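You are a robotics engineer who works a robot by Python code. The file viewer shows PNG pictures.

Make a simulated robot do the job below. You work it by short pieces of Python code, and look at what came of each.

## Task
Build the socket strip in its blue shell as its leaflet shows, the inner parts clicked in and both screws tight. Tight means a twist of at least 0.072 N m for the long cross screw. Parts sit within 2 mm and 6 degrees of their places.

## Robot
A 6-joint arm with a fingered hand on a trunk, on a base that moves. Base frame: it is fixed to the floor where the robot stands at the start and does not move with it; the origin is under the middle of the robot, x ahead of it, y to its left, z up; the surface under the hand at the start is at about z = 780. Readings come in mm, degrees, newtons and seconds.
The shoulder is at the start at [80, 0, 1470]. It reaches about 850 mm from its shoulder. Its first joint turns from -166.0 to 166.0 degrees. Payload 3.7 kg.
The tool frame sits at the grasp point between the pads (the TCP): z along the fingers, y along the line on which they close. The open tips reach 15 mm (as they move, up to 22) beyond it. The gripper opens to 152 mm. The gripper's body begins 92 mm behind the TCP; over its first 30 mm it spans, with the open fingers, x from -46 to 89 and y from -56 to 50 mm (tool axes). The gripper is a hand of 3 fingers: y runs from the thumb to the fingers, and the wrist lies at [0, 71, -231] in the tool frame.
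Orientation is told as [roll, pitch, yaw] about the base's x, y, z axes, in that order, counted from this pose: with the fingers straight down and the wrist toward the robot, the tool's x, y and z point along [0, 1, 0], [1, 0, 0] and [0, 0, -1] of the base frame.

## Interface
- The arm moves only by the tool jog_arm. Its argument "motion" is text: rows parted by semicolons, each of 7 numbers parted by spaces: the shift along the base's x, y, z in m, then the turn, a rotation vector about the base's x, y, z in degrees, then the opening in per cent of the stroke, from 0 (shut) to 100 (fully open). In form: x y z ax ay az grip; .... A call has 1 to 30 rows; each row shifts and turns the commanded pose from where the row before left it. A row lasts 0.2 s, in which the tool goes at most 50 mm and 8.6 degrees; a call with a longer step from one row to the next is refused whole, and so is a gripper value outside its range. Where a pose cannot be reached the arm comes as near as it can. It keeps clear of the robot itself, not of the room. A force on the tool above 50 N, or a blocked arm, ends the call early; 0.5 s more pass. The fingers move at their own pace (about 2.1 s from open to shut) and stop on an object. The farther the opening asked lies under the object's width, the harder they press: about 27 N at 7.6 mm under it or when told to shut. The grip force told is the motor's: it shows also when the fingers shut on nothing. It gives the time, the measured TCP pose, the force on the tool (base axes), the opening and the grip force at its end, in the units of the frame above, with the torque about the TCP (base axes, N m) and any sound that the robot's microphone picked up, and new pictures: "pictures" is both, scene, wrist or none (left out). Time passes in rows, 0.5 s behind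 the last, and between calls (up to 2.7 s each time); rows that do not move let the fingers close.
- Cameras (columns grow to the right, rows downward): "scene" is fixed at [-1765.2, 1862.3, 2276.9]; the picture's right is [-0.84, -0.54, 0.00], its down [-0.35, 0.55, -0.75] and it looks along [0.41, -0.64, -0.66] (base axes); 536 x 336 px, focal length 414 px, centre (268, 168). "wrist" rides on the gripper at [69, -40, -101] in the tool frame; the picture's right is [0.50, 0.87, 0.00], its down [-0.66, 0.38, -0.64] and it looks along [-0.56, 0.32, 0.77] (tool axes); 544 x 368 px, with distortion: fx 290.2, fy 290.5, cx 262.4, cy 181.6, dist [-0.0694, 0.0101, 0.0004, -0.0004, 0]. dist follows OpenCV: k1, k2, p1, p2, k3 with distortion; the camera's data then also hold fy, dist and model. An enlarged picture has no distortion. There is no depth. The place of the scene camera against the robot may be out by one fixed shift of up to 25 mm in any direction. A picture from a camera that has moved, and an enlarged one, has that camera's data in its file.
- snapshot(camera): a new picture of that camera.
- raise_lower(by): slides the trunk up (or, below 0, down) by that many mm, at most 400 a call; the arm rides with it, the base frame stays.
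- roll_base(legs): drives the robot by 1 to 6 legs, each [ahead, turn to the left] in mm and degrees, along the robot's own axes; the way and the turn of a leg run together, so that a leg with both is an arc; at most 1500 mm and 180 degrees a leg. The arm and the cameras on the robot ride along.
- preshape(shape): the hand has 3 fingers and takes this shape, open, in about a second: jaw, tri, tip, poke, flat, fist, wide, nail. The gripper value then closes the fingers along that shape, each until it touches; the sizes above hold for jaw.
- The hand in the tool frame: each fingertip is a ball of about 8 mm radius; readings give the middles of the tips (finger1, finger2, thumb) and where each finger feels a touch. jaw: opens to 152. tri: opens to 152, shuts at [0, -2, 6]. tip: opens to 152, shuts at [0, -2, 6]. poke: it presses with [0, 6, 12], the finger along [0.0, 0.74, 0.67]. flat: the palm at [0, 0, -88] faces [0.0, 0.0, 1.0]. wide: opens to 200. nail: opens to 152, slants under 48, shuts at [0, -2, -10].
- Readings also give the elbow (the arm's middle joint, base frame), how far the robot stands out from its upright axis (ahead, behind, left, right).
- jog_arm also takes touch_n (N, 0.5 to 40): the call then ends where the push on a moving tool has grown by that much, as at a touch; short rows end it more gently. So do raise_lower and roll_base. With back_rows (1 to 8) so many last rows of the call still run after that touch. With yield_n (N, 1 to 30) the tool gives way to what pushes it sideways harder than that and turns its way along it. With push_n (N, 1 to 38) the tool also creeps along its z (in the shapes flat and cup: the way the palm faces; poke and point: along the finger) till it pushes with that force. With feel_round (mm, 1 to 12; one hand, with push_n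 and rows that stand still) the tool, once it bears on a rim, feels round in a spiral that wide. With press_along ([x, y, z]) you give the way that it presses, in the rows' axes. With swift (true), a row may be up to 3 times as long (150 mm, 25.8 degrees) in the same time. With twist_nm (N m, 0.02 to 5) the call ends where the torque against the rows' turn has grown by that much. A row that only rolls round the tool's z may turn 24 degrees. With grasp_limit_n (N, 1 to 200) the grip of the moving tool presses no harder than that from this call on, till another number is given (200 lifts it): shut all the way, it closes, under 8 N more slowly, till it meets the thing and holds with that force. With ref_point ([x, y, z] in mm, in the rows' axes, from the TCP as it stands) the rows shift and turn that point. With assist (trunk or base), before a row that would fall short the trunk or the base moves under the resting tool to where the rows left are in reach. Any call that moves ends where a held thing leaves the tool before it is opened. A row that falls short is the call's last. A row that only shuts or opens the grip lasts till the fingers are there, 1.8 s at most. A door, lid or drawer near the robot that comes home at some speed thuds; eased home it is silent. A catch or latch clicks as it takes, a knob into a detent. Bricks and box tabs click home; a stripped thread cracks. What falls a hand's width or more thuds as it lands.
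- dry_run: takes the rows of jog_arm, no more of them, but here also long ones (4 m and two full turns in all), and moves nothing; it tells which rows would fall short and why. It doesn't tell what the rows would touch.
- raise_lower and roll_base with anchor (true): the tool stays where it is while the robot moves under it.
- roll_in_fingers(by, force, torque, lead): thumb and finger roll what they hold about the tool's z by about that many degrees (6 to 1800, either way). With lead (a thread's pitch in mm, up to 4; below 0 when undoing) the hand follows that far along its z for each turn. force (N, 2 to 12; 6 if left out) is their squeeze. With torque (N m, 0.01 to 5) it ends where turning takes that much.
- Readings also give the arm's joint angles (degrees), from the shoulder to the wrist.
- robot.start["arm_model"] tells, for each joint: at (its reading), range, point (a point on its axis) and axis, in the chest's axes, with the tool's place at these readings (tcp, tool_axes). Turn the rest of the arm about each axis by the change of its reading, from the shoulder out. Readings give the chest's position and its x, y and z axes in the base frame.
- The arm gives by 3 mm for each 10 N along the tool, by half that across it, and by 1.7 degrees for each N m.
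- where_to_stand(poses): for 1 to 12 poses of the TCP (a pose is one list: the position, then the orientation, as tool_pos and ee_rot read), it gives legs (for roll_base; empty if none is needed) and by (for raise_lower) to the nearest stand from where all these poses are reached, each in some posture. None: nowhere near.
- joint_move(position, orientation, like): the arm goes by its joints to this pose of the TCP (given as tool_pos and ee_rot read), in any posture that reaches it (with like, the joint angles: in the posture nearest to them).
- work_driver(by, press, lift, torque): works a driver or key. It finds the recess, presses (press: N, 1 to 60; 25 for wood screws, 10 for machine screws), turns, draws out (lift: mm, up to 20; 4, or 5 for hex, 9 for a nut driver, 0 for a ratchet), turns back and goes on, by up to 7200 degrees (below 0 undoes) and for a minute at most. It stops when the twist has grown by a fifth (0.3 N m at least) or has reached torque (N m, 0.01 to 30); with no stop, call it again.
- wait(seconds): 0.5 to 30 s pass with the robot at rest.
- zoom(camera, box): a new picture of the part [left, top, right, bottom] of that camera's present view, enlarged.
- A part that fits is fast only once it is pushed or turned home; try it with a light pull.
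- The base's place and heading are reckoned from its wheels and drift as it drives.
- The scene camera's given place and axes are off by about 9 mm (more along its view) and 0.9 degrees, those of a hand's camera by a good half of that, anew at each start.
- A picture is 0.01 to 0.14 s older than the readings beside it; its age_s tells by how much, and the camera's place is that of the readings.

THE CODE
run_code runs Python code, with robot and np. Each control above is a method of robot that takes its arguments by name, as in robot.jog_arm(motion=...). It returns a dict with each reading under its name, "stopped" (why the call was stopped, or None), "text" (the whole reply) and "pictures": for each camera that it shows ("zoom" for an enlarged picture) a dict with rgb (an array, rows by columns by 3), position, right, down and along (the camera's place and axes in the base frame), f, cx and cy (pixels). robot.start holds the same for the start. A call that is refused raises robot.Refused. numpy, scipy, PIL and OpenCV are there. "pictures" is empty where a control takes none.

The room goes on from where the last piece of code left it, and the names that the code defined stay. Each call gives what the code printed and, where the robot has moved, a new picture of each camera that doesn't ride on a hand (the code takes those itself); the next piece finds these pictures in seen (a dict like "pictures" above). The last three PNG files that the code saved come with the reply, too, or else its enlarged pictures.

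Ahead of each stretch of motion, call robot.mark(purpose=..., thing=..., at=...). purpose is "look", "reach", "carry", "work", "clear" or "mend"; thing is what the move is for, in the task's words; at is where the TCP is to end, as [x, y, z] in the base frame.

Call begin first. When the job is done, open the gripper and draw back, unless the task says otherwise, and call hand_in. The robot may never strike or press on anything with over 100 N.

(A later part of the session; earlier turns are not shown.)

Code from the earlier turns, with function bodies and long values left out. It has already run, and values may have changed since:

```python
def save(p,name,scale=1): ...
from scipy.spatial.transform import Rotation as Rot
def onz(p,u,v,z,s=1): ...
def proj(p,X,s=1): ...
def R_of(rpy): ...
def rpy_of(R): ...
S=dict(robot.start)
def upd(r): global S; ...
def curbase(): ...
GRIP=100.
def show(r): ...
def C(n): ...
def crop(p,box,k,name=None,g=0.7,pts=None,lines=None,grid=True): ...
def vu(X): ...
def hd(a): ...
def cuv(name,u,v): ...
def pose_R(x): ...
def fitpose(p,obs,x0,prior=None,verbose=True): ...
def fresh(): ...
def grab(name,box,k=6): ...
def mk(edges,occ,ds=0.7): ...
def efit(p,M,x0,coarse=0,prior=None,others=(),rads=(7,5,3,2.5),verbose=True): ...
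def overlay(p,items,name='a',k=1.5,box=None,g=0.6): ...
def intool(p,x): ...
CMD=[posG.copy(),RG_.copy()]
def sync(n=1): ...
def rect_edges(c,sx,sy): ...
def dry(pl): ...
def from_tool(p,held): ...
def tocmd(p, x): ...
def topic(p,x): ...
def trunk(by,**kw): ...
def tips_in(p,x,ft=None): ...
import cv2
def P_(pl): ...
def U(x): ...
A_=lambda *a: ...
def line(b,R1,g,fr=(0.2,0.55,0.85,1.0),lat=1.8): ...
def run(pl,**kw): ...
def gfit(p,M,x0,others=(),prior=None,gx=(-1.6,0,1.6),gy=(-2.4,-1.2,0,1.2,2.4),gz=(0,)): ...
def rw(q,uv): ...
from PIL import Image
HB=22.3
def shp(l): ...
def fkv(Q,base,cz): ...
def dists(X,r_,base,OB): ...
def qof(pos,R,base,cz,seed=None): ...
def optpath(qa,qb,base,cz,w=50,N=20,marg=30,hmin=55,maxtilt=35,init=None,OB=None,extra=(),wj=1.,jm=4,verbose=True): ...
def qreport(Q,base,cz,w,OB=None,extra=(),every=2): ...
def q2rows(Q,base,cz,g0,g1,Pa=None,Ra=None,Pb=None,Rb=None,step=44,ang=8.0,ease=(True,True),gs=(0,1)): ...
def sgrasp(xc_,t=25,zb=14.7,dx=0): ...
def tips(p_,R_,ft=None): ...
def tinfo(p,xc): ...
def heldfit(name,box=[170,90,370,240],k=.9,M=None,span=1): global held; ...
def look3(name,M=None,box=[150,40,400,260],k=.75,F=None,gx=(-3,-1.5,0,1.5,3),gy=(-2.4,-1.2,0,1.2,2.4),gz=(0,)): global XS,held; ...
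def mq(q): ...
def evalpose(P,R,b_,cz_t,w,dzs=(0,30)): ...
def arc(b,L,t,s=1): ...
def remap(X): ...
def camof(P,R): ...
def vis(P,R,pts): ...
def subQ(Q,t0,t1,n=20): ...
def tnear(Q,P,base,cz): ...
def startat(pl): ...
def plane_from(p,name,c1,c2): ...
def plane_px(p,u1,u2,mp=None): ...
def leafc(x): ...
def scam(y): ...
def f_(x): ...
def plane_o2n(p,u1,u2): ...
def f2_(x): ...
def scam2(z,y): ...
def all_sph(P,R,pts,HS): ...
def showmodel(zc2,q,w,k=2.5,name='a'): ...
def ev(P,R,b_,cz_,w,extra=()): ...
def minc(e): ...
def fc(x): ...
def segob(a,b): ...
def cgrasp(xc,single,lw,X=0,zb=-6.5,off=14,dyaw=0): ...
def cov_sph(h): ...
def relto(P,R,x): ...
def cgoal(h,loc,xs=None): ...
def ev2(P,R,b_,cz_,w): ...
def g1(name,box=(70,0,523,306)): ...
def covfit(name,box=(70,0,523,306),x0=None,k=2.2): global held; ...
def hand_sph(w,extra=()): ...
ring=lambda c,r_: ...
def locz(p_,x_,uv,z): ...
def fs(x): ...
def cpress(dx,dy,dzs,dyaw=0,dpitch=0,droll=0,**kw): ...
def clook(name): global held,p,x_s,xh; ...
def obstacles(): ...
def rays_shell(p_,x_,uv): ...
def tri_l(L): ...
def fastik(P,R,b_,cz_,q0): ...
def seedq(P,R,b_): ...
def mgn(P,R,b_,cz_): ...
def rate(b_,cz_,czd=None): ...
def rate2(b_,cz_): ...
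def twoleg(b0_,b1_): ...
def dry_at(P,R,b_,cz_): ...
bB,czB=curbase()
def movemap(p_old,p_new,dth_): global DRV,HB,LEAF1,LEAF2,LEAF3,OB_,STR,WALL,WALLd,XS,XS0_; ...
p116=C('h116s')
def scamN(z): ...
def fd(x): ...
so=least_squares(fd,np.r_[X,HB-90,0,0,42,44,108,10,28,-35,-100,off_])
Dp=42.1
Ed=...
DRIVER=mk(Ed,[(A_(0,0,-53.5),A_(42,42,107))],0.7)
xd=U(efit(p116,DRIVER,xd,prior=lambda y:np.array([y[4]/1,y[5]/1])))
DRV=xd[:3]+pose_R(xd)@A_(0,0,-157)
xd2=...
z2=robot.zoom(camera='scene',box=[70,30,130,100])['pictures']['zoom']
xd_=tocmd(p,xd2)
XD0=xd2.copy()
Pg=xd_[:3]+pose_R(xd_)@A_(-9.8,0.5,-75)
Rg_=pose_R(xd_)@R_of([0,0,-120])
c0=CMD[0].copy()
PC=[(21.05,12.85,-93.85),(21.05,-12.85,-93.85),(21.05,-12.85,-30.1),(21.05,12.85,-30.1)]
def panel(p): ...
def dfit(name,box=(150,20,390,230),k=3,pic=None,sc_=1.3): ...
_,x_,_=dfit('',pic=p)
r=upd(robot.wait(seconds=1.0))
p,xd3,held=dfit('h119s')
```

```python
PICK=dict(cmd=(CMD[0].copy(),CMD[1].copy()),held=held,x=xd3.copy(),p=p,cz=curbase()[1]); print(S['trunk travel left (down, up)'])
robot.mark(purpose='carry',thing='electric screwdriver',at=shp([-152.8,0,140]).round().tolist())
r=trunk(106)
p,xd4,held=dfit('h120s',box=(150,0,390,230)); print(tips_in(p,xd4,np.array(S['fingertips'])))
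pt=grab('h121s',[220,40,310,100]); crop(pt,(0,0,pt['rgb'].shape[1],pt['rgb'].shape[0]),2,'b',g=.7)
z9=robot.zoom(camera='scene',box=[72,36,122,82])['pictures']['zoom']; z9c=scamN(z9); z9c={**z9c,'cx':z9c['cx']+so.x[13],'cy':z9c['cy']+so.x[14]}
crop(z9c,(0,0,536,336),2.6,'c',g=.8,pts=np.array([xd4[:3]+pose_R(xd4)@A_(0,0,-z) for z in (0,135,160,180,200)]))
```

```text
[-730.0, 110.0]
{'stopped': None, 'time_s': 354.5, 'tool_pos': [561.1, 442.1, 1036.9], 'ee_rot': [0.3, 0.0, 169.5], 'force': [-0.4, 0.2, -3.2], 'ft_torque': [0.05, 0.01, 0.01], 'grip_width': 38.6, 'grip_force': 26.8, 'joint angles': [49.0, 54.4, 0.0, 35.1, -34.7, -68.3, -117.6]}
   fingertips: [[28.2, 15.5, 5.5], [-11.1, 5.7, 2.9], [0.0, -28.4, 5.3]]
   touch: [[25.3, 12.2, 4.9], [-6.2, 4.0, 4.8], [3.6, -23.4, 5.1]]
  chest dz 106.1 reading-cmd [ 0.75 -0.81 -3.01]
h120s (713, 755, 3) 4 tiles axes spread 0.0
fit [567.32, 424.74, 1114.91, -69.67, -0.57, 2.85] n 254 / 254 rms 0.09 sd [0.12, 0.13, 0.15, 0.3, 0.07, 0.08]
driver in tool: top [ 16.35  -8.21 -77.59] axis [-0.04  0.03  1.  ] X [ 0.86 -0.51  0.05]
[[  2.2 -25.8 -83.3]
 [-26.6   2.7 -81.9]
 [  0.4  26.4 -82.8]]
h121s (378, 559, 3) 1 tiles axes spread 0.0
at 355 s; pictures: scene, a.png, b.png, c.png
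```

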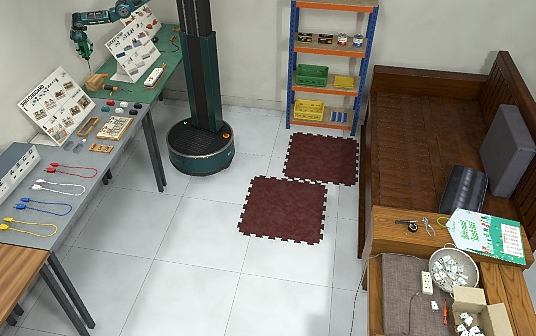

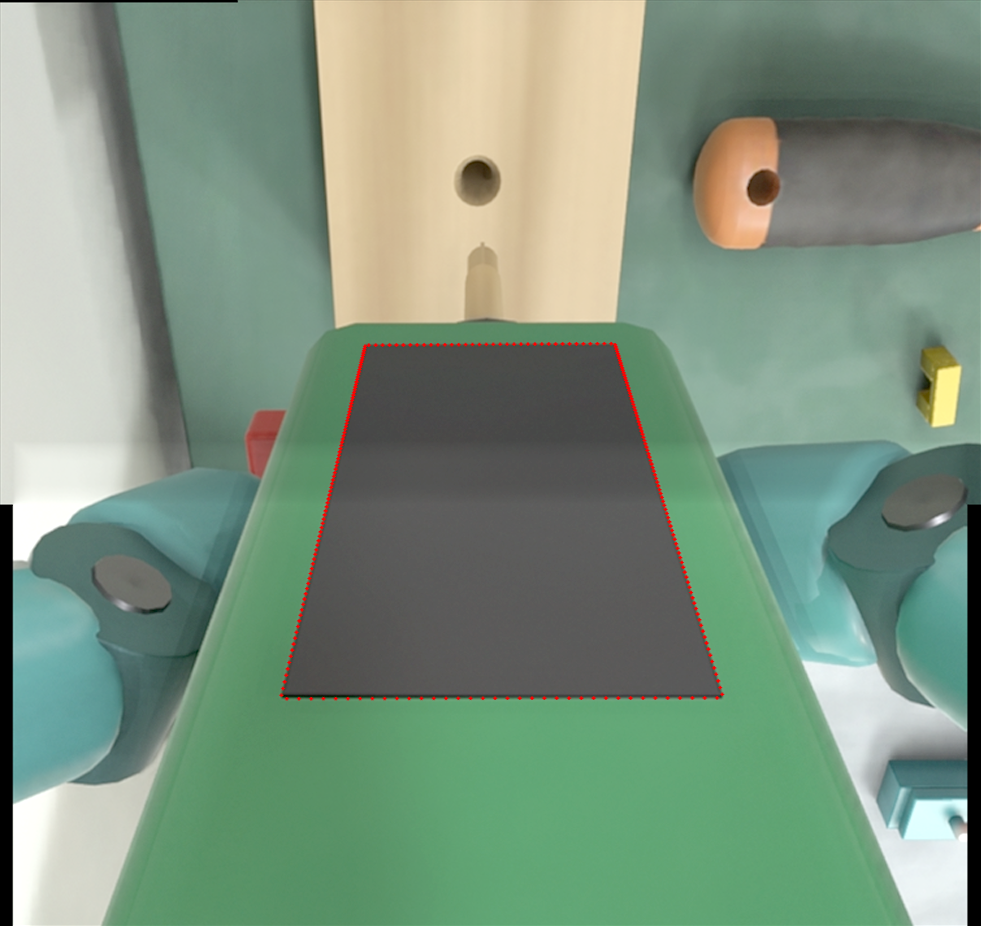

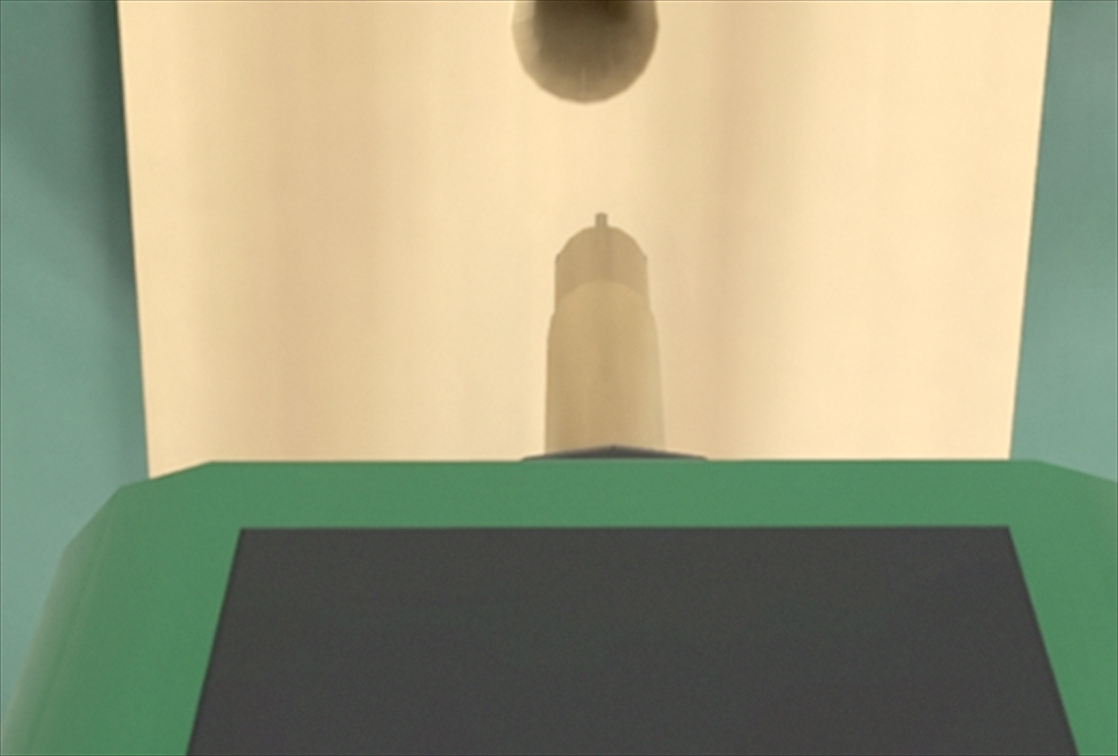

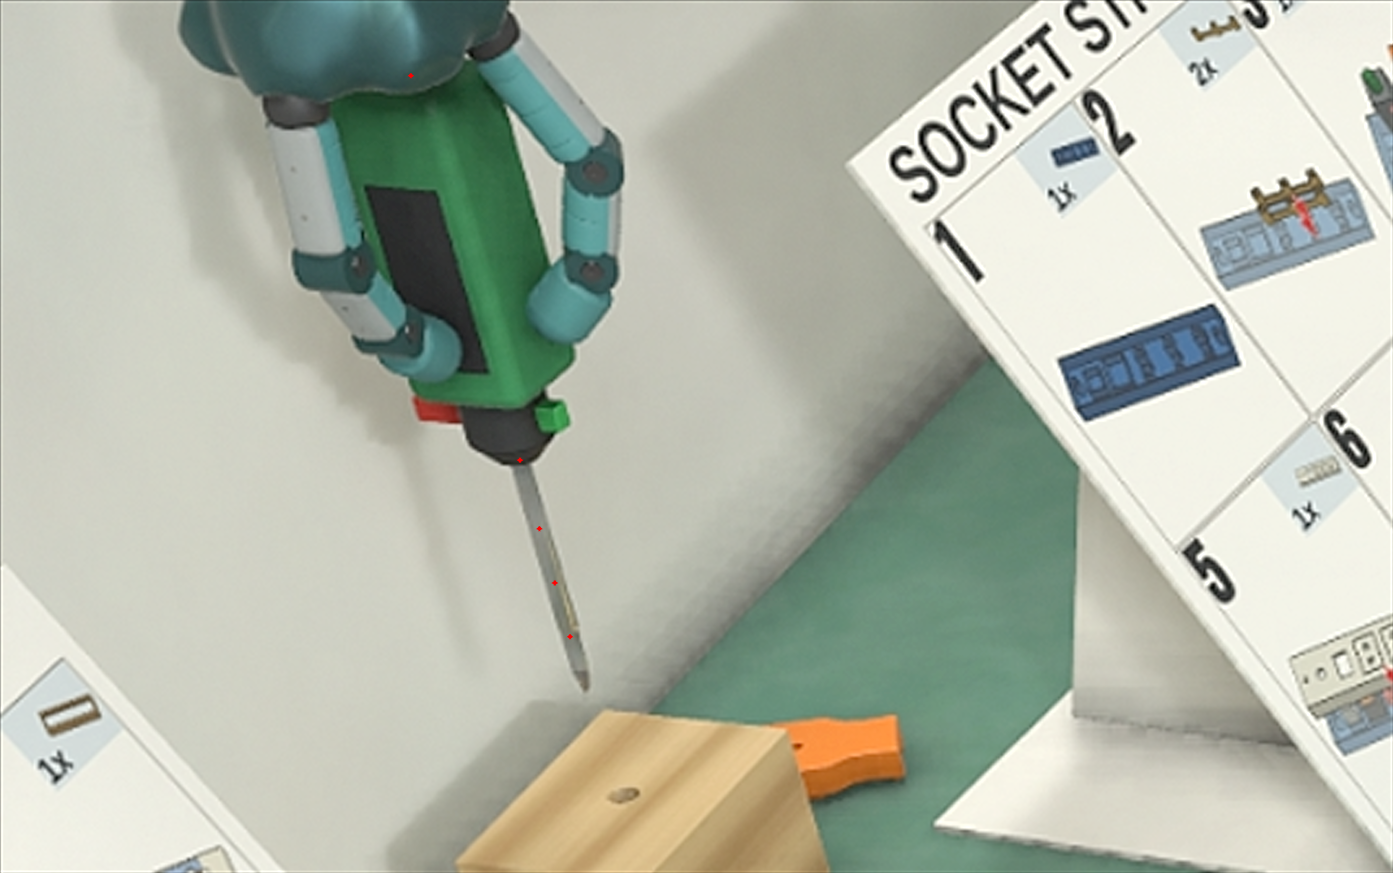

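```python
def toolray(p_,uv): o,d=rw(p_,uv); Rt_=R_of(p_['rpy']); return Rt_.T@(o-p_['tp']),Rt_.T@d
axd=-held[1][:,2]; o,d=toolray(pt,cuv('b',601,215))
X,e=tri_l([(o,d),(held[0],axd)]); print('tip (wrist ray x axis)',X,e,'length',(X-held[0])@axd)
zz=np.linspace(190,240,101); uv=proj(z9c,np.array([xd4[:3]+pose_R(xd4)@A_(0,0,-z) for z in zz])); e=np.linalg.norm(uv-cuv('c',586,692),axis=1); print('scene length',zz[e.argmin()],e.min()*2.6)
HOLE=onz(p,*cuv('a',477,181),DRV[2]); print('block hole',HOLE,DRV,'dia',np.linalg.norm(onz(p,*cuv('a',454,181),DRV[2])-onz(p,*cuv('a',501,181),DRV[2])))
LT_=221.0; TIP=o+d*(((held[0]+axd*LT_)-o)@d); print(TIP)
def dpose(tipw,yaw,frac=1.0):
    R0_=R_of([0,0,yaw]); ax=np.cross(axd,[0,0,1.]); Rc=Rot.from_rotvec(ax/np.linalg.norm(ax)*np.arccos(axd[2])*frac).as_matrix(); R=R0_@Rc
    return np.array(tipw)-R@TIP,R
bB,czB=curbase(); print(bB,czB)
TT={'s1':shp([-152.8,0,22.8+5]),'s2':shp([-188.9,0,22.8+5]),'hA':shp([92,0,29.5+12]),'hB':shp([-92,0,29.5+12])}
for n,T_ in TT.items():
    out=[]
    for y in range(60,200,15):
        ms=[mgn(*dpose(T_+[0,0,dz],HB+y),bB,czB) for dz in (-10,28)]; out.append((y,int(min(m[0] for m in ms))))
    print(n,out)
```

```text
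tip (wrist ray x axis) [  7.6   -0.95 146.64] [0.03, 0.03] length 224.5152691365158
scene length 221.0 0.5568711885273666
block hole [562.93 432.04 853.44] [561.98 432.69 853.44] dia 10.822370018755297
[  8.42  -1.45 143.36]
(np.float64(101.91929999999999), np.float64(-17.20624), np.float64(93.9851975170259)) 1475.8
s1 [(60, -9), (75, -1), (90, 6), (105, 16), (120, 14), (135, 11), (150, 3), (165, 3), (180, 9), (195, 10)]
s2 [(60, -4), (75, 3), (90, 12), (105, 18), (120, 15), (135, 12), (150, -8), (165, 11), (180, 8), (195, -4)]
hA [(60, -39), (75, -33), (90, -26), (105, -19), (120, -11), (135, -3), (150, 4), (165, 13), (180, 14), (195, 9)]
hB [(60, -20), (75, -13), (90, -5), (105, 3), (120, 11), (135, 9), (150, 6), (165, 4), (180, 2), (195, 4)]
at 355 s; pictures: none, as the robot has not moved
```

```python
LT_=222.0; TIP=o+d*(((held[0]+axd*LT_)-o)@d); TIP0=TIP.copy(); held0=held
EXD=[('db%d'%z,held[0]+axd*z,28) for z in (25,55,85)]+[('bar',held[0]+axd*118,28)]+[('bit%d'%z,held[0]+axd*z,5) for z in (150,170,190,205,218)]
OBD={**obstacles(),'block':(DRV-hd(HB)*36-hd(HB+90)*55,hd(HB),hd(HB+90),72,110)}
qa=qof(CMD[0],CMD[1],bB,czB,S['joint angles']); Pt,Rt_=dpose(shp([-152.8,0,22.8+28]),HB+110); qb=fastik(Pt,Rt_,bB,czB,seedq(Pt,Rt_,bB))[0]; print(qb.round())
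Qs=optpath(qa,qb,bB,czB,w=(32,13,28),hmin=85,N=20,maxtilt=14,marg=40,OB=OBD,extra=EXD,init=[qa+A_(-12,-25,45,0,-25,0),np.array([45,-5,120,-35,-100,-115.])])
pl=q2rows(Qs,bB,czB,0,0,step=36,ang=6); print(len(pl)); dry(pl); print([vu(P+R@TIP).round().astype(int).tolist() for P,R,g in pl])
```

```text
[  80.  -15.  130.  -38.  -95. -127.]
cost 1327
  [686, 197, 1040] [0, 0, 170] [49, 54, 37, -34, -70, -119] {'wall': (35, 'thm'), 'block': (41, 'bit218')}
  [651, 194, 1038] [1, -2, 166] [48, 47, 52, -33, -80, -120] {'block': (40, 'bit218')}
  [612, 189, 1039] [2, -4, 163] [47, 40, 66, -33, -89, -121] {}
  [571, 180, 1041] [2, -6, 160] [47, 33, 79, -32, -98, -122] {'leaf1': (44, 'bar')}
  [529, 160, 1042] [2, -7, 157] [48, 27, 92, -32, -105, -124] {'leaf1': (40, 'thm')}
  [490, 126, 1039] [2, -8, 153] [50, 19, 103, -33, -109, -125] {'leaf1': (39, 'bit218')}
  [456, 80, 1036] [2, -6, 149] [54, 12, 113, -35, -111, -127] {}
  [422, 32, 1033] [2, -4, 144] [60, 5, 122, -37, -110, -128] {}
  [387, -15, 1030] [2, -1, 139] [66, -2, 129, -38, -108, -130] {}
  [353, -57, 1021] [2, 1, 134] [73, -9, 133, -39, -103, -130] {}
  [324, -84, 989] [2, 2, 130] [80, -15, 130, -38, -95, -127] {'table': (63, 'bit218')}
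16
every row is in reach
[[682, 189, 896], [661, 188, 895], [621, 186, 894], [582, 183, 896], [545, 177, 898], [510, 164, 899], [482, 144, 898], [458, 119, 895], [440, 89, 893], [422, 59, 890], [404, 27, 889], [385, -4, 887], [365, -35, 884], [343, -65, 877], [322, -88, 860], [312, -94, 845]]
at 355 s; pictures: scene
```

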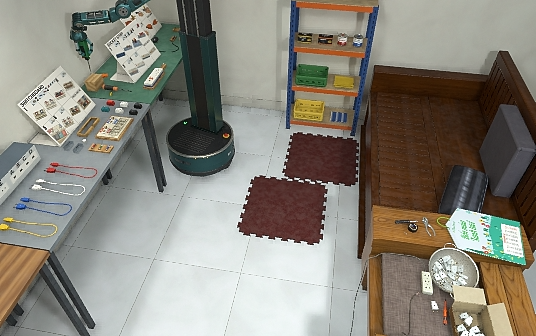

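```python
r=run(startat(pl))
p,xd5,held=dfit('h122s',box=(0,0,544,368),k=3,sc_=.75)
pt=grab('h123s',[200,0,335,100]); crop(pt,(0,0,pt['rgb'].shape[1],pt['rgb'].shape[0]),1.4,'b',g=.7,pts=np.array([shp([-152.8,.3,22.8]),shp([-188.9,.2,22.8]),pt['tp']+R_of(pt['rpy'])@TIP]))
```

```text
{'stopped': None, 'time_s': 358.0, 'tool_pos': [333.8, 44.1, 987.3], 'ee_rot': [2.2, 1.9, 130.0], 'force': [-0.6, 1.6, -2.8], 'ft_torque': [0.03, -0.03, 0.02], 'grip_width': 38.4, 'grip_force': 27.4, 'joint angles': [79.3, -14.8, 0.0, 129.8, -38.2, -94.5, -126.4]}
   fingertips: [[28.2, 15.5, 5.5], [-9.5, 6.6, 4.1], [-0.3, -25.8, 4.9]]
   touch: [[25.7, 12.1, 4.3], [-5.9, 2.3, 4.3], [2.0, -22.8, 5.2]]
   joints allow a turn about the tool's z of: [30.0, -40.0]
  reading-cmd vuz [ 1.96 -2.12 -1.85]
h122s (1209, 1778, 3) 16 tiles axes spread 0.0
fit [325.61, 29.2, 1068.0, -109.26, 0.37, 0.05] n 256 / 266 rms 0.15 sd [0.09, 0.12, 0.16, 0.27, 0.07, 0.08]
driver in tool: top [ 16.85  -8.45 -77.54] axis [-0.04  0.03  1.  ] X [ 0.86 -0.51  0.05]
h123s (629, 851, 3) 4 tiles axes spread 0.0
at 358 s; pictures: scene, a.png, b.png
```

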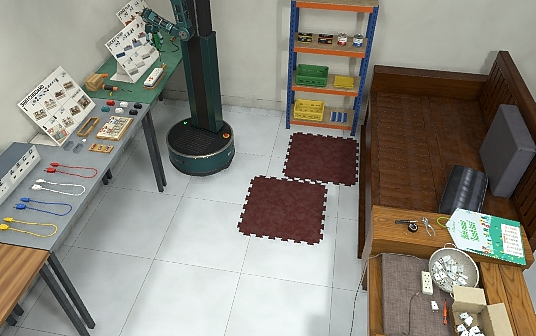

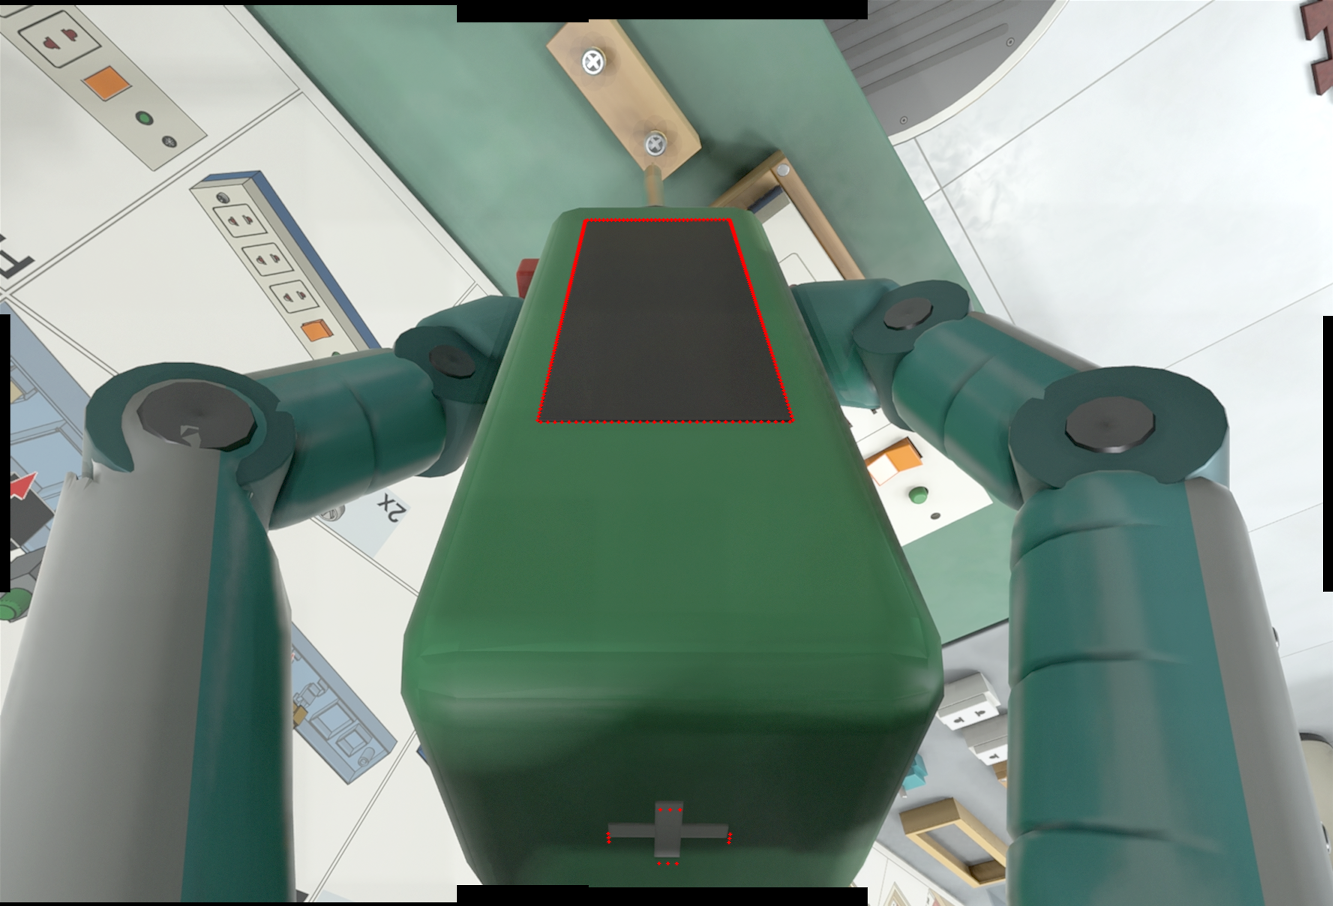

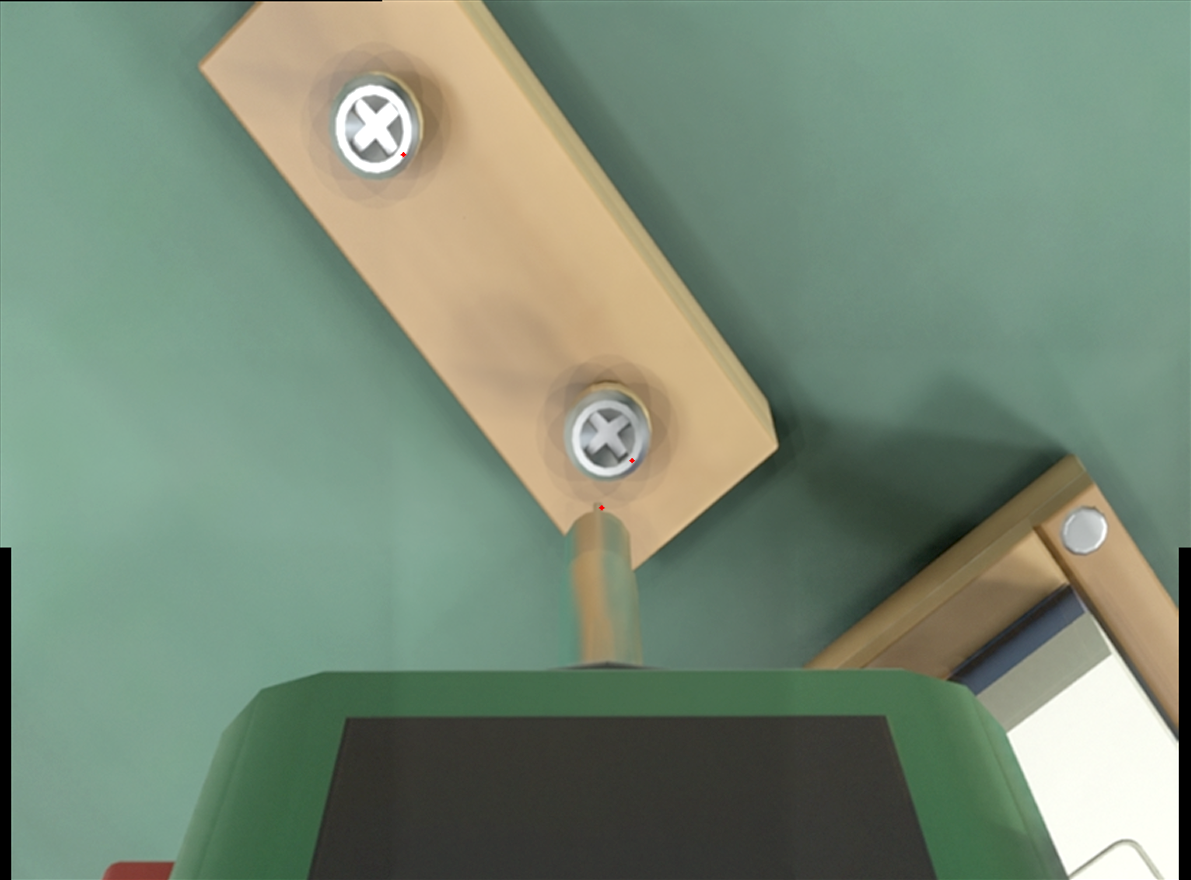

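```python
pt=C('h123s'); print(pt['rgb'].shape, pt['tp'], pt['rpy'], pt['f'],pt['cx'],pt['cy'])
r=robot.snapshot(camera='wrist'); im=r['pictures']['wrist']['rgb']; Image.fromarray(cv2.resize(im,None,fx=2,fy=2,interpolation=cv2.INTER_CUBIC)).save('a.png')
crop(pt,[0,0,pt['rgb'].shape[1],pt['rgb'].shape[0]],1.4,'b')
```

```text
(629, 851, 3) [332.65  42.48 989.64] [  2.14   2.07 130.15] 1741.1999999999998 392.8297735413758 1124.4608669145887
at 358 s; pictures: a.png, b.png
```

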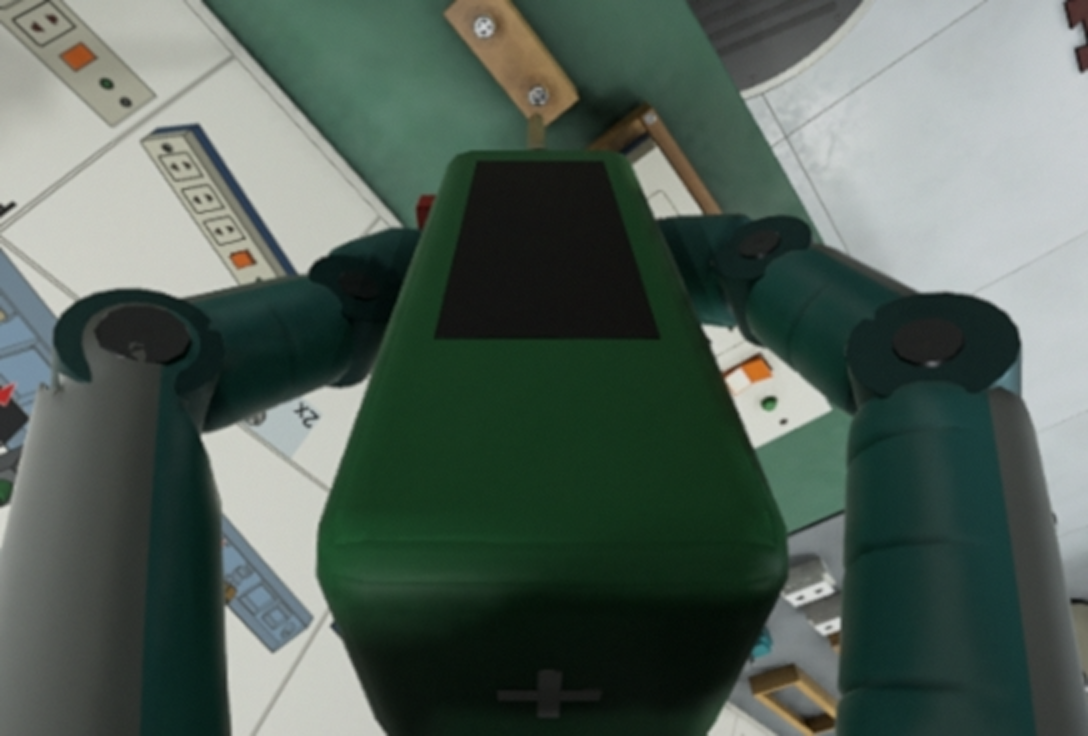

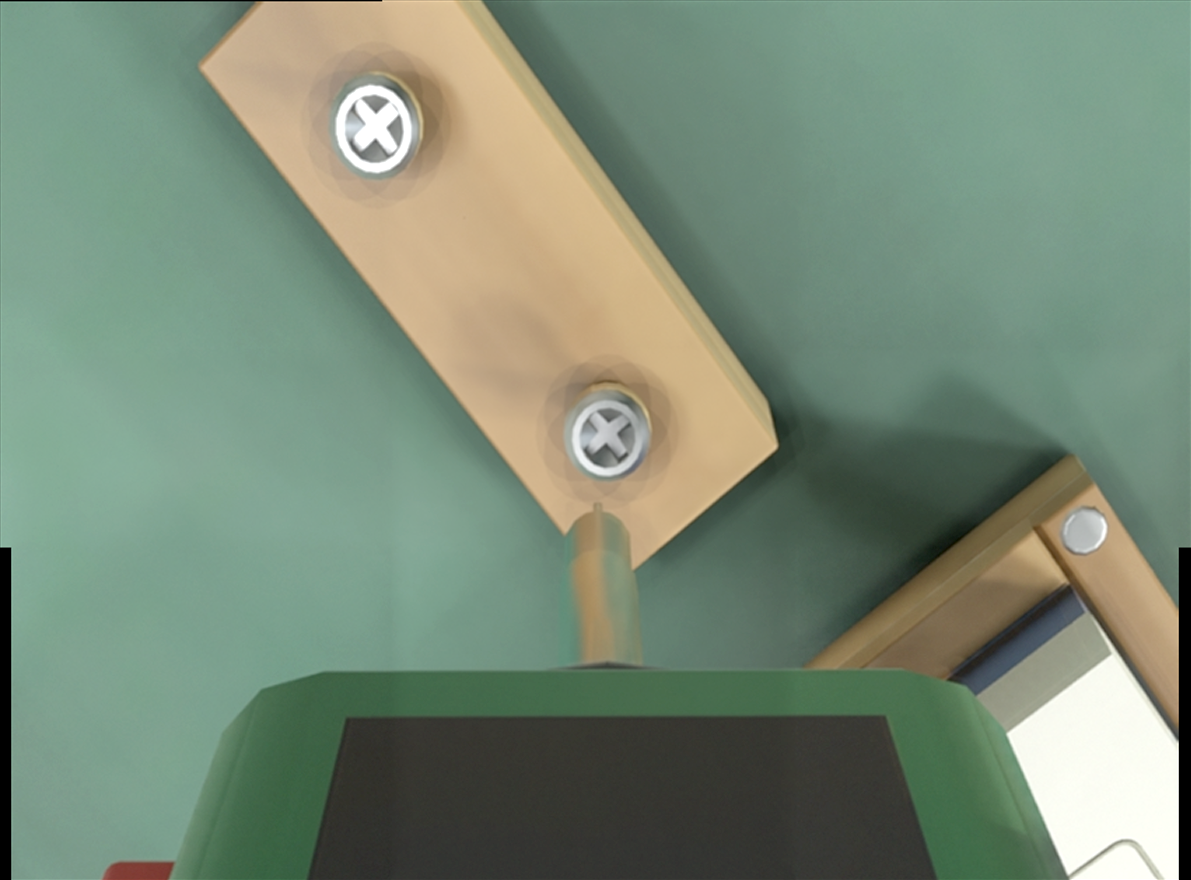

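```python
print(S['tool_pos'],S['ee_rot'],CMD[0],rpy_of(CMD[1]))
print(fresh())
u1=cuv('b',608,438);u2=cuv('b',374,128);ut=cuv('b',598,504);up=cuv('b',1084,530)
for z in (815,817.4,820):
    a=onz(pt,*u1,z);b=onz(pt,*u2,z);c=onz(pt,*up,z-19.8)
    print(z,a.round(2),b.round(2),np.linalg.norm(a-b).round(2),c.round(2),np.linalg.norm((a-c)[:2]).round(2))
print('model',np.linalg.norm(A_(-152.8,.3,0)-A_(-107,32.9,0)), shp([-152.8,.3,22.8]),shp([-188.9,.2,22.8]),shp([-107,32.9,3]))
o,d=toolray(pt,ut); t=(TIP[2]-o[2])/d[2]; print('tip in tool at z',(o+d*t).round(2),TIP, d)
Rt=R_of(pt['rpy']); print('tip world',pt['tp']+Rt@TIP, 'axis',Rt@axd)
print('cam',pt['position'])
```

```text
[333.8, 44.1, 987.3] [2.2, 1.9, 130.0] [331.19  45.31 989.15] [  2.24   1.85 129.85]
(array([332.65,  42.48, 989.64]), array([[-0.76, -0.64, -0.01],
       [-0.64,  0.76, -0.05],
       [ 0.04, -0.04, -1.  ]]))
815 [325.9   29.42 815.  ] [338.45  -5.   815.  ] 36.64 [278.85  60.9  795.2 ] 56.61
817.4 [325.75  28.94 817.4 ] [338.19  -5.19 817.4 ] 36.32 [279.09  60.2  797.6 ] 56.16
820 [325.58  28.41 820.  ] [337.9   -5.39 820.  ] 35.98 [279.34  59.44 800.2 ] 55.68
model 56.21743501797286 [324.1  31.8 817.4] [336.34  -2.16 817.4 ] [277.99  63.96 797.6 ]
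tip in tool at z [  8.29  -1.73 144.29] [  8.19  -1.3  144.29] [-0.23  0.15  0.96]
tip world [326.47  28.77 845.9 ] axis [ 0. -0. -1.]
cam [ 307.91  -26.19 1091.94]
at 358 s; pictures: none, as the robot has not moved
```

```python
def w2c(p,X): return tocmd(p,np.r_[X,0,0,0])[:3]
def c2w(p,X): return topic(p,np.r_[X,0,0,0])[:3]
for u,z,l in((u1,817.4,[-152.8,.3,22.8]),(u2,817.4,[-188.9,.2,22.8]),(up,797.6,[-107,32.9,3])):
    print(w2c(pt,onz(pt,*u,z)).round(2),shp(l).round(2))
print('tip cmd',CMD[0]+CMD[1]@TIP, CMD[0]+CMD[1]@A_(8.29,-1.73,144.29))
print(robot.start['text'][:3000])
```

```text
[323.55  32.12 816.91] [324.1  31.8 817.4]
[335.81  -2.07 816.8 ] [336.34  -2.16 817.4 ]
[276.98  63.67 797.34] [277.99  63.96 797.6 ]
tip cmd [324.38  31.9  845.4 ] [324.58  31.51 845.42]
time_s: 0.0
tool_pos: [324.3, -24.5, 798.0]
ee_rot: [0.0, 0.2, -0.1]
force: [0.2, -0.8, -1.0]
ft_torque: [0.01, 0.0, -0.02]
grip_width: 152.1
grip_force: 0.1
shape: jaw
fingertips: [[72.7, 41.9, 6.5], [-73.1, 41.9, 6.0], [-0.5, -83.5, 6.1]]
joint angles: [4.3, 7.3, 0.0, 66.2, -3.0, -113.6, -4.4]
elbow: [159.0, -5.4, 1132.4]
trunk travel left (down, up): [-830.0, 10.0]
robot x, y, heading: [2.0, -1.8, -0.1]
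stands out: [449.0, 268.0, 304.0, 304.0]
chest position: [-2.6, -0.0, 1469.3]
chest axes: [[1.0, -0.0004, 0.0018], [0.0004, 1.0, 0.0001], [-0.0018, -0.0001, 1.0]]
at 358 s; pictures: none, as the robot has not moved
```

```python
TIP=A_(8.25,-1.55,144.29)
S1=A_(323.55,32.12,816.9); S2=A_(335.81,-2.07,816.8)
tgt=S1+A_(0.1,0.25,6.5)-CMD[1]@TIP
robot.mark(purpose='reach',thing='first screw',at=tgt.round(1).tolist())
r=run(line(tgt,CMD[1].copy(),GRIP,fr=(0.3,0.65,0.9,1.0)),touch_n=4)
pt=grab('h124s',[225,10,315,70],6); print(pt['rgb'].shape)
crop(pt,[0,0,pt['rgb'].shape[1],pt['rgb'].shape[0]],2,'b',pts=[c2w(pt,S1),c2w(pt,CMD[0]+CMD[1]@TIP)]);
```

```text
{'stopped': None, 'time_s': 359.5, 'tool_pos': [331.1, 45.6, 964.9], 'ee_rot': [2.2, 2.2, 130.2], 'force': [-0.2, -0.2, -3.5], 'ft_torque': [0.06, 0.02, 0.01], 'grip_width': 38.3, 'grip_force': 27.0, 'joint angles': [78.8, -16.1, 0.0, 125.6, -38.3, -90.4, -122.6]}
   fingertips: [[28.2, 15.5, 5.5], [-9.5, 6.6, 4.1], [-0.3, -25.8, 4.9]]
   touch: [[24.4, 11.8, 5.3], [-5.7, 3.0, 5.4], [2.1, -22.9, 5.0]]
   joints allow a turn about the tool's z of: [30.0, -40.0]
  reading-cmd vuz [ 0.55 -0.67 -2.23]
h124s (386, 571, 3) 1 tiles axes spread 0.0
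(386, 571, 3)
at 360 s; pictures: scene, b.png
```

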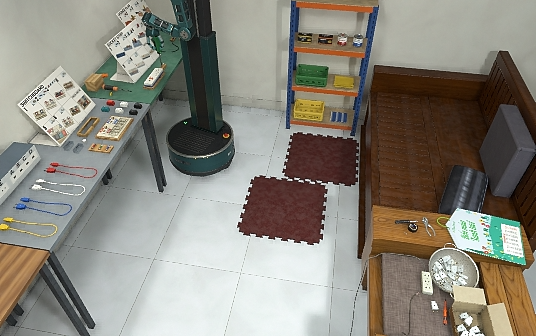

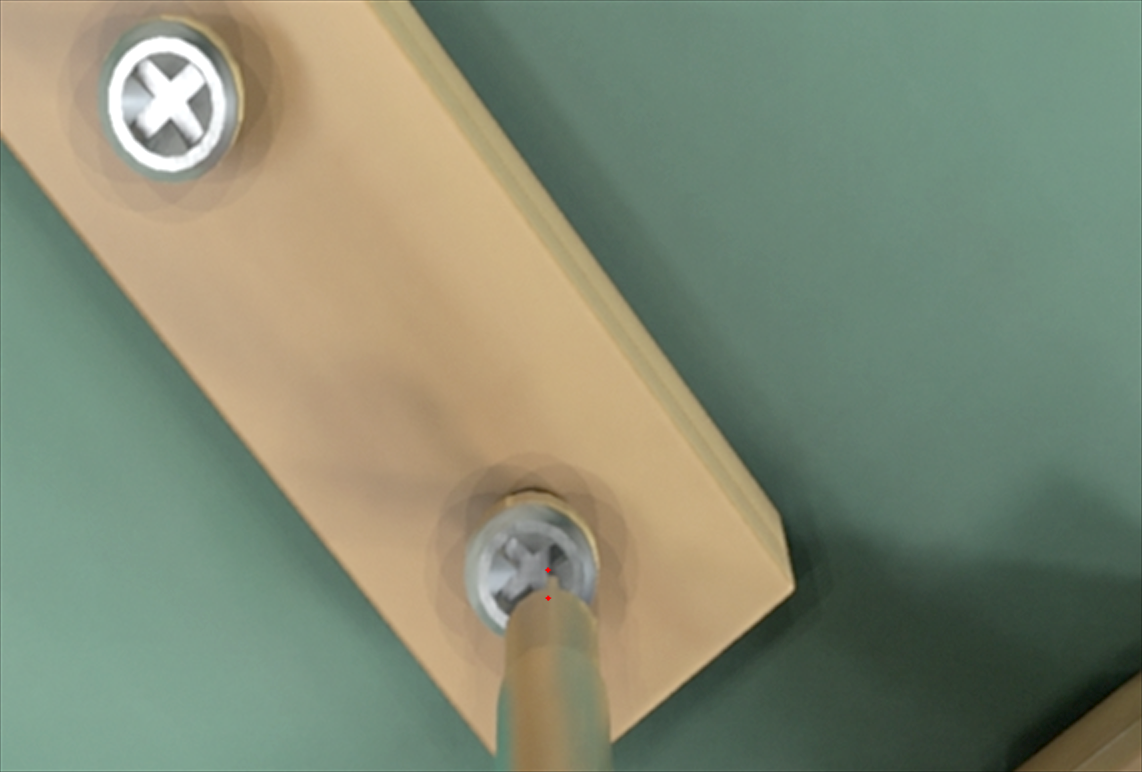

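```python
ut=cuv('b',552,577);u1=cuv('b',531,572);u2=cuv('b',166,104)
o,d=toolray(pt,ut); t=(TIP[2]-o[2])/d[2]; tp_=(o+d*t); print('tip in tool at z',tp_.round(2),TIP, d)
Rt=R_of(pt['rpy']); tw=pt['tp']+Rt@tp_; print('tip world',tw, pt['tp'],pt['rpy'])
for z in (815,817.4,820):
    a=onz(pt,*u1,z);b=onz(pt,*u2,z); print(z,a.round(2),np.linalg.norm(a-b).round(2),(a-tw).round(2))
p,x,h=dfit('h125s')
print(h[0]-h[1][:,2]*LT_)
```

```text
tip in tool at z [  9.49  -1.96 144.29] [  8.25  -1.55 144.29] [-0.23  0.15  0.96]
tip world [323.71  30.34 820.73] [330.48  45.76 964.36] [  2.23   2.19 130.05]
815 [325.37  30.79 815.  ] 36.06 [ 1.66  0.45 -5.73]
817.4 [325.18  30.28 817.4 ] 35.72 [ 1.47 -0.05 -3.33]
820 [324.98  29.73 820.  ] 35.35 [ 1.26 -0.6  -0.73]
h125s (647, 747, 3) 4 tiles axes spread 0.0
fit [323.98, 33.12, 1042.83, -109.4, 0.2, -0.55] n 254 / 254 rms 0.05 sd [0.11, 0.13, 0.16, 0.29, 0.07, 0.08]
driver in tool: top [ 16.14  -8.49 -77.63] axis [-0.03  0.03  1.  ] X [ 0.86 -0.51  0.04]
[  8.93  -1.76 144.15]
at 360 s; pictures: a.png
```

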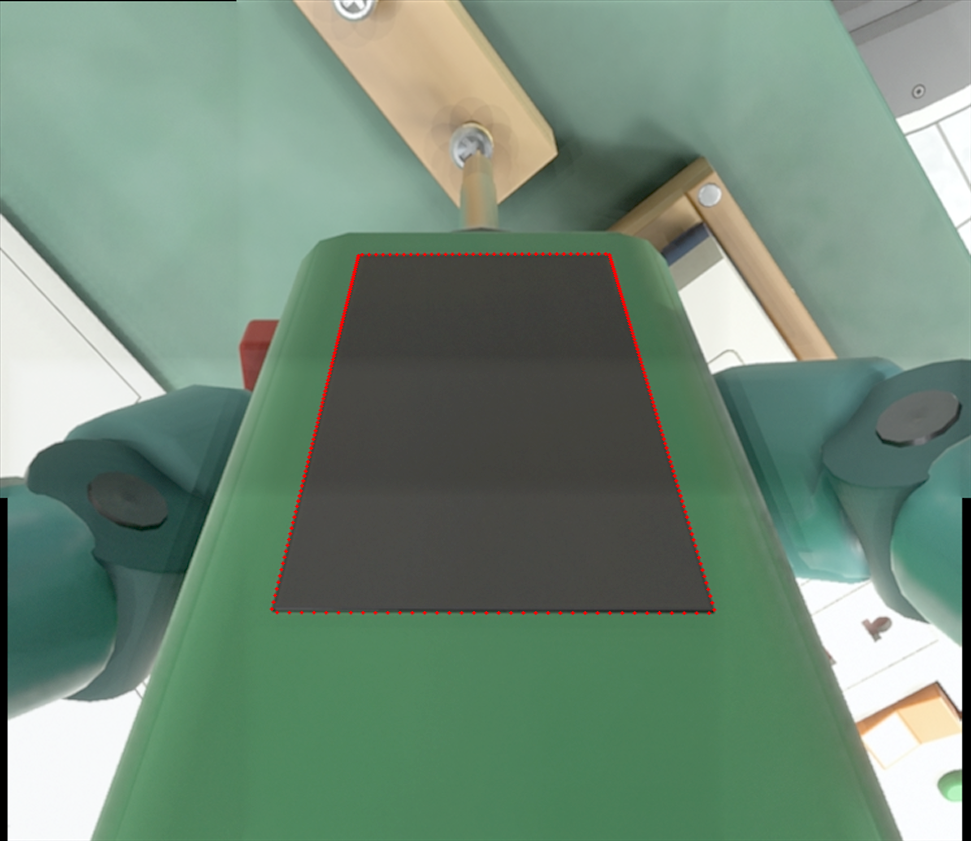

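```python
TIP=A_(9.3,-1.9,144.25); axd=-h[1][:,2]; print(axd)
tgt=CMD[0]+A_(1.25,0.55,0)
robot.mark(purpose='reach',thing='first screw',at=tgt.round(1).tolist())
r=run(P_([(tgt,CMD[1].copy(),GRIP)]))
PRE1=(CMD[0].copy(),CMD[1].copy())
robot.mark(purpose='work',thing='first screw onto the driver bit',at=(tgt+A_(0,0,12)).round(1).tolist())
try:
    r=upd(robot.work_driver(by=90,press=6,lift=20)); show(r); print(r['text'])
except robot.Refused as e: print('refused',e)
pt=grab('h126s',[225,5,315,65],6)
crop(pt,[0,0,pt['rgb'].shape[1],pt['rgb'].shape[0]],2,'b');
```

```text
[-0.03  0.03  1.  ]
{'stopped': None, 'time_s': 360.2, 'tool_pos': [332.5, 46.3, 964.2], 'ee_rot': [2.2, 2.2, 130.2], 'force': [-0.3, 0.1, -3.1], 'ft_torque': [0.04, -0.04, -0.01], 'grip_width': 38.3, 'grip_force': 27.3, 'joint angles': [78.7, -15.9, 0.0, 125.5, -38.4, -90.5, -122.6]}
   fingertips: [[28.2, 15.5, 5.5], [-9.5, 6.6, 4.1], [-0.3, -25.8, 4.9]]
   touch: [[24.9, 12.1, 4.4], [-5.3, 3.0, 4.3], [1.9, -22.6, 5.4]]
   joints allow a turn about the tool's z of: [30.0, -40.0]
  reading-cmd vuz [ 0.74 -0.59 -2.93]
{'stopped': 'nothing hangs on the bit', 'time_s': 456.1, 'tool_pos': [329.4, 43.0, 995.6], 'ee_rot': [0.3, 1.9, 130.1], 'force': [1.1, -0.4, -3.0], 'ft_torque': [0.05, -0.02, -0.01], 'grip_width': 38.8, 'grip_force': 27.1, 'joint angles': [80.6, -15.9, 0.0, 132.8, -36.8, -94.3, -127.1]}
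   mean force: [0.02, -0.08, -2.98]
   fingertips: [[28.2, 15.5, 5.5], [-8.6, 4.9, 2.9], [-0.3, -25.8, 4.9]]
   touch: [[26.3, 12.3, 5.2], [-4.9, 2.8, 4.1], [1.9, -22.8, 5.9]]
   turned: 0.0
   stopped: nothing hangs on the bit
time_s: 456.1
tool_pos: [329.4, 43.0, 995.6]
ee_rot: [0.3, 1.9, 130.1]
force: [1.1, -0.4, -3.0]
mean force: [0.02, -0.08, -2.98]
ft_torque: [0.05, -0.02, -0.01]
grip_width: 38.8
grip_force: 27.1
shape: jaw
fingertips: [[28.2, 15.5, 5.5], [-8.6, 4.9, 2.9], [-0.3, -25.8, 4.9]]
touch: [[26.3, 12.3, 5.2], [-4.9, 2.8, 4.1], [1.9, -22.8, 5.9]]
joint angles: [80.6, -15.9, 0.0, 132.8, -36.8, -94.3, -127.1]
elbow: [39.3, 46.1, 1134.1]
trunk travel left (down, up): [-836.0, 4.0]
robot x, y, heading: [101.4, -21.9, 93.8]
stands out: [268.0, 268.0, 304.0, 304.0]
chest position: [102.6, -20.1, 1476.0]
chest axes: [[-0.0694, 0.9976, 0.0], [-0.9976, -0.0694, 0.0002], [0.0002, 0.0, 1.0]]
turned: 0.0
stopped: nothing hangs on the bit
h126s (388, 574, 3) 1 tiles axes spread 0.0
at 456 s; pictures: scene, b.png
```

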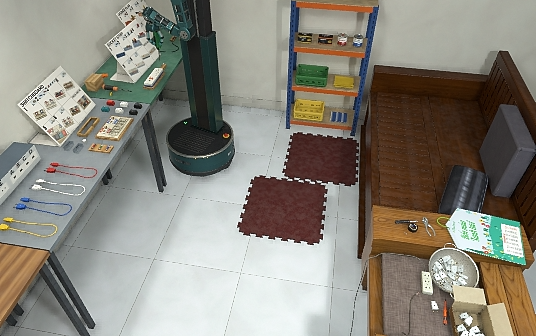

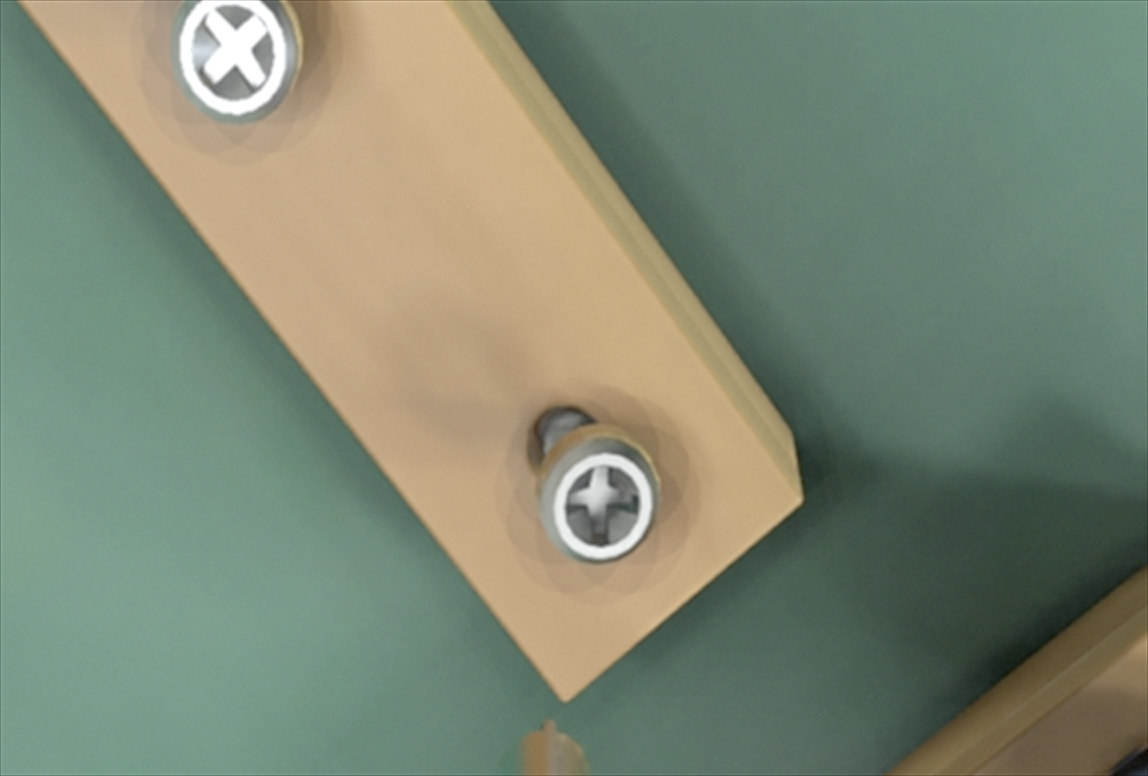

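```python
sync()
print(CMD[0],rpy_of(CMD[1]))
pt1=pt
p,x,h=dfit('h127s'); print('tip',h[0]-h[1][:,2]*LT_)
ut=cuv('b',549,722);o,d=toolray(pt,ut); t=(TIP[2]-o[2])/d[2]; tp_=(o+d*t); print('tip in tool at z',tp_.round(2),TIP)
for nm,uv,z in(('s1',(603,506),817),('s2',(234,52),817),('hole1',(563,440),803),('corner',(803,499),803),('corner2',(566,702),803)):
    print(nm,onz(pt,*cuv('b',*uv),z).round(2))
print('cam',pt['position'],pt['tp'],pt['rpy'])
z=robot.zoom(camera='scene',box=[140,45,185,75])['pictures']['zoom']; Image.fromarray(cv2.resize(z['rgb'],None,fx=2,fy=2,interpolation=cv2.INTER_CUBIC)).save('c.png')
```

```text
[329.11  43.05 996.32] [  0.29   1.89 130.08]
h127s (647, 747, 3) 4 tiles axes spread 0.0
fit [318.25, 23.48, 1074.82, -109.33, 1.22, 4.05] n 254 / 254 rms 0.04 sd [0.1, 0.12, 0.16, 0.28, 0.07, 0.08]
driver in tool: top [ 21.09 -10.76 -77.36] axis [-0.08  0.05  1.  ] X [ 0.86 -0.51  0.09]
tip [  4.14   0.43 143.71]
tip in tool at z [  4.95   0.38 144.25] [  9.3   -1.9  144.25]
s1 [322.28  32.36 817.  ]
s2 [337.16  -3.64 817.  ]
hole1 [324.72  29.89 803.  ]
corner [308.49  40.05 803.  ]
corner2 [330.74  48.21 803.  ]
cam [ 301.75  -27.94 1097.12] [328.83  43.09 997.05] [  0.27   1.88 130.06]
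at 456 s; pictures: a.png, c.png
```

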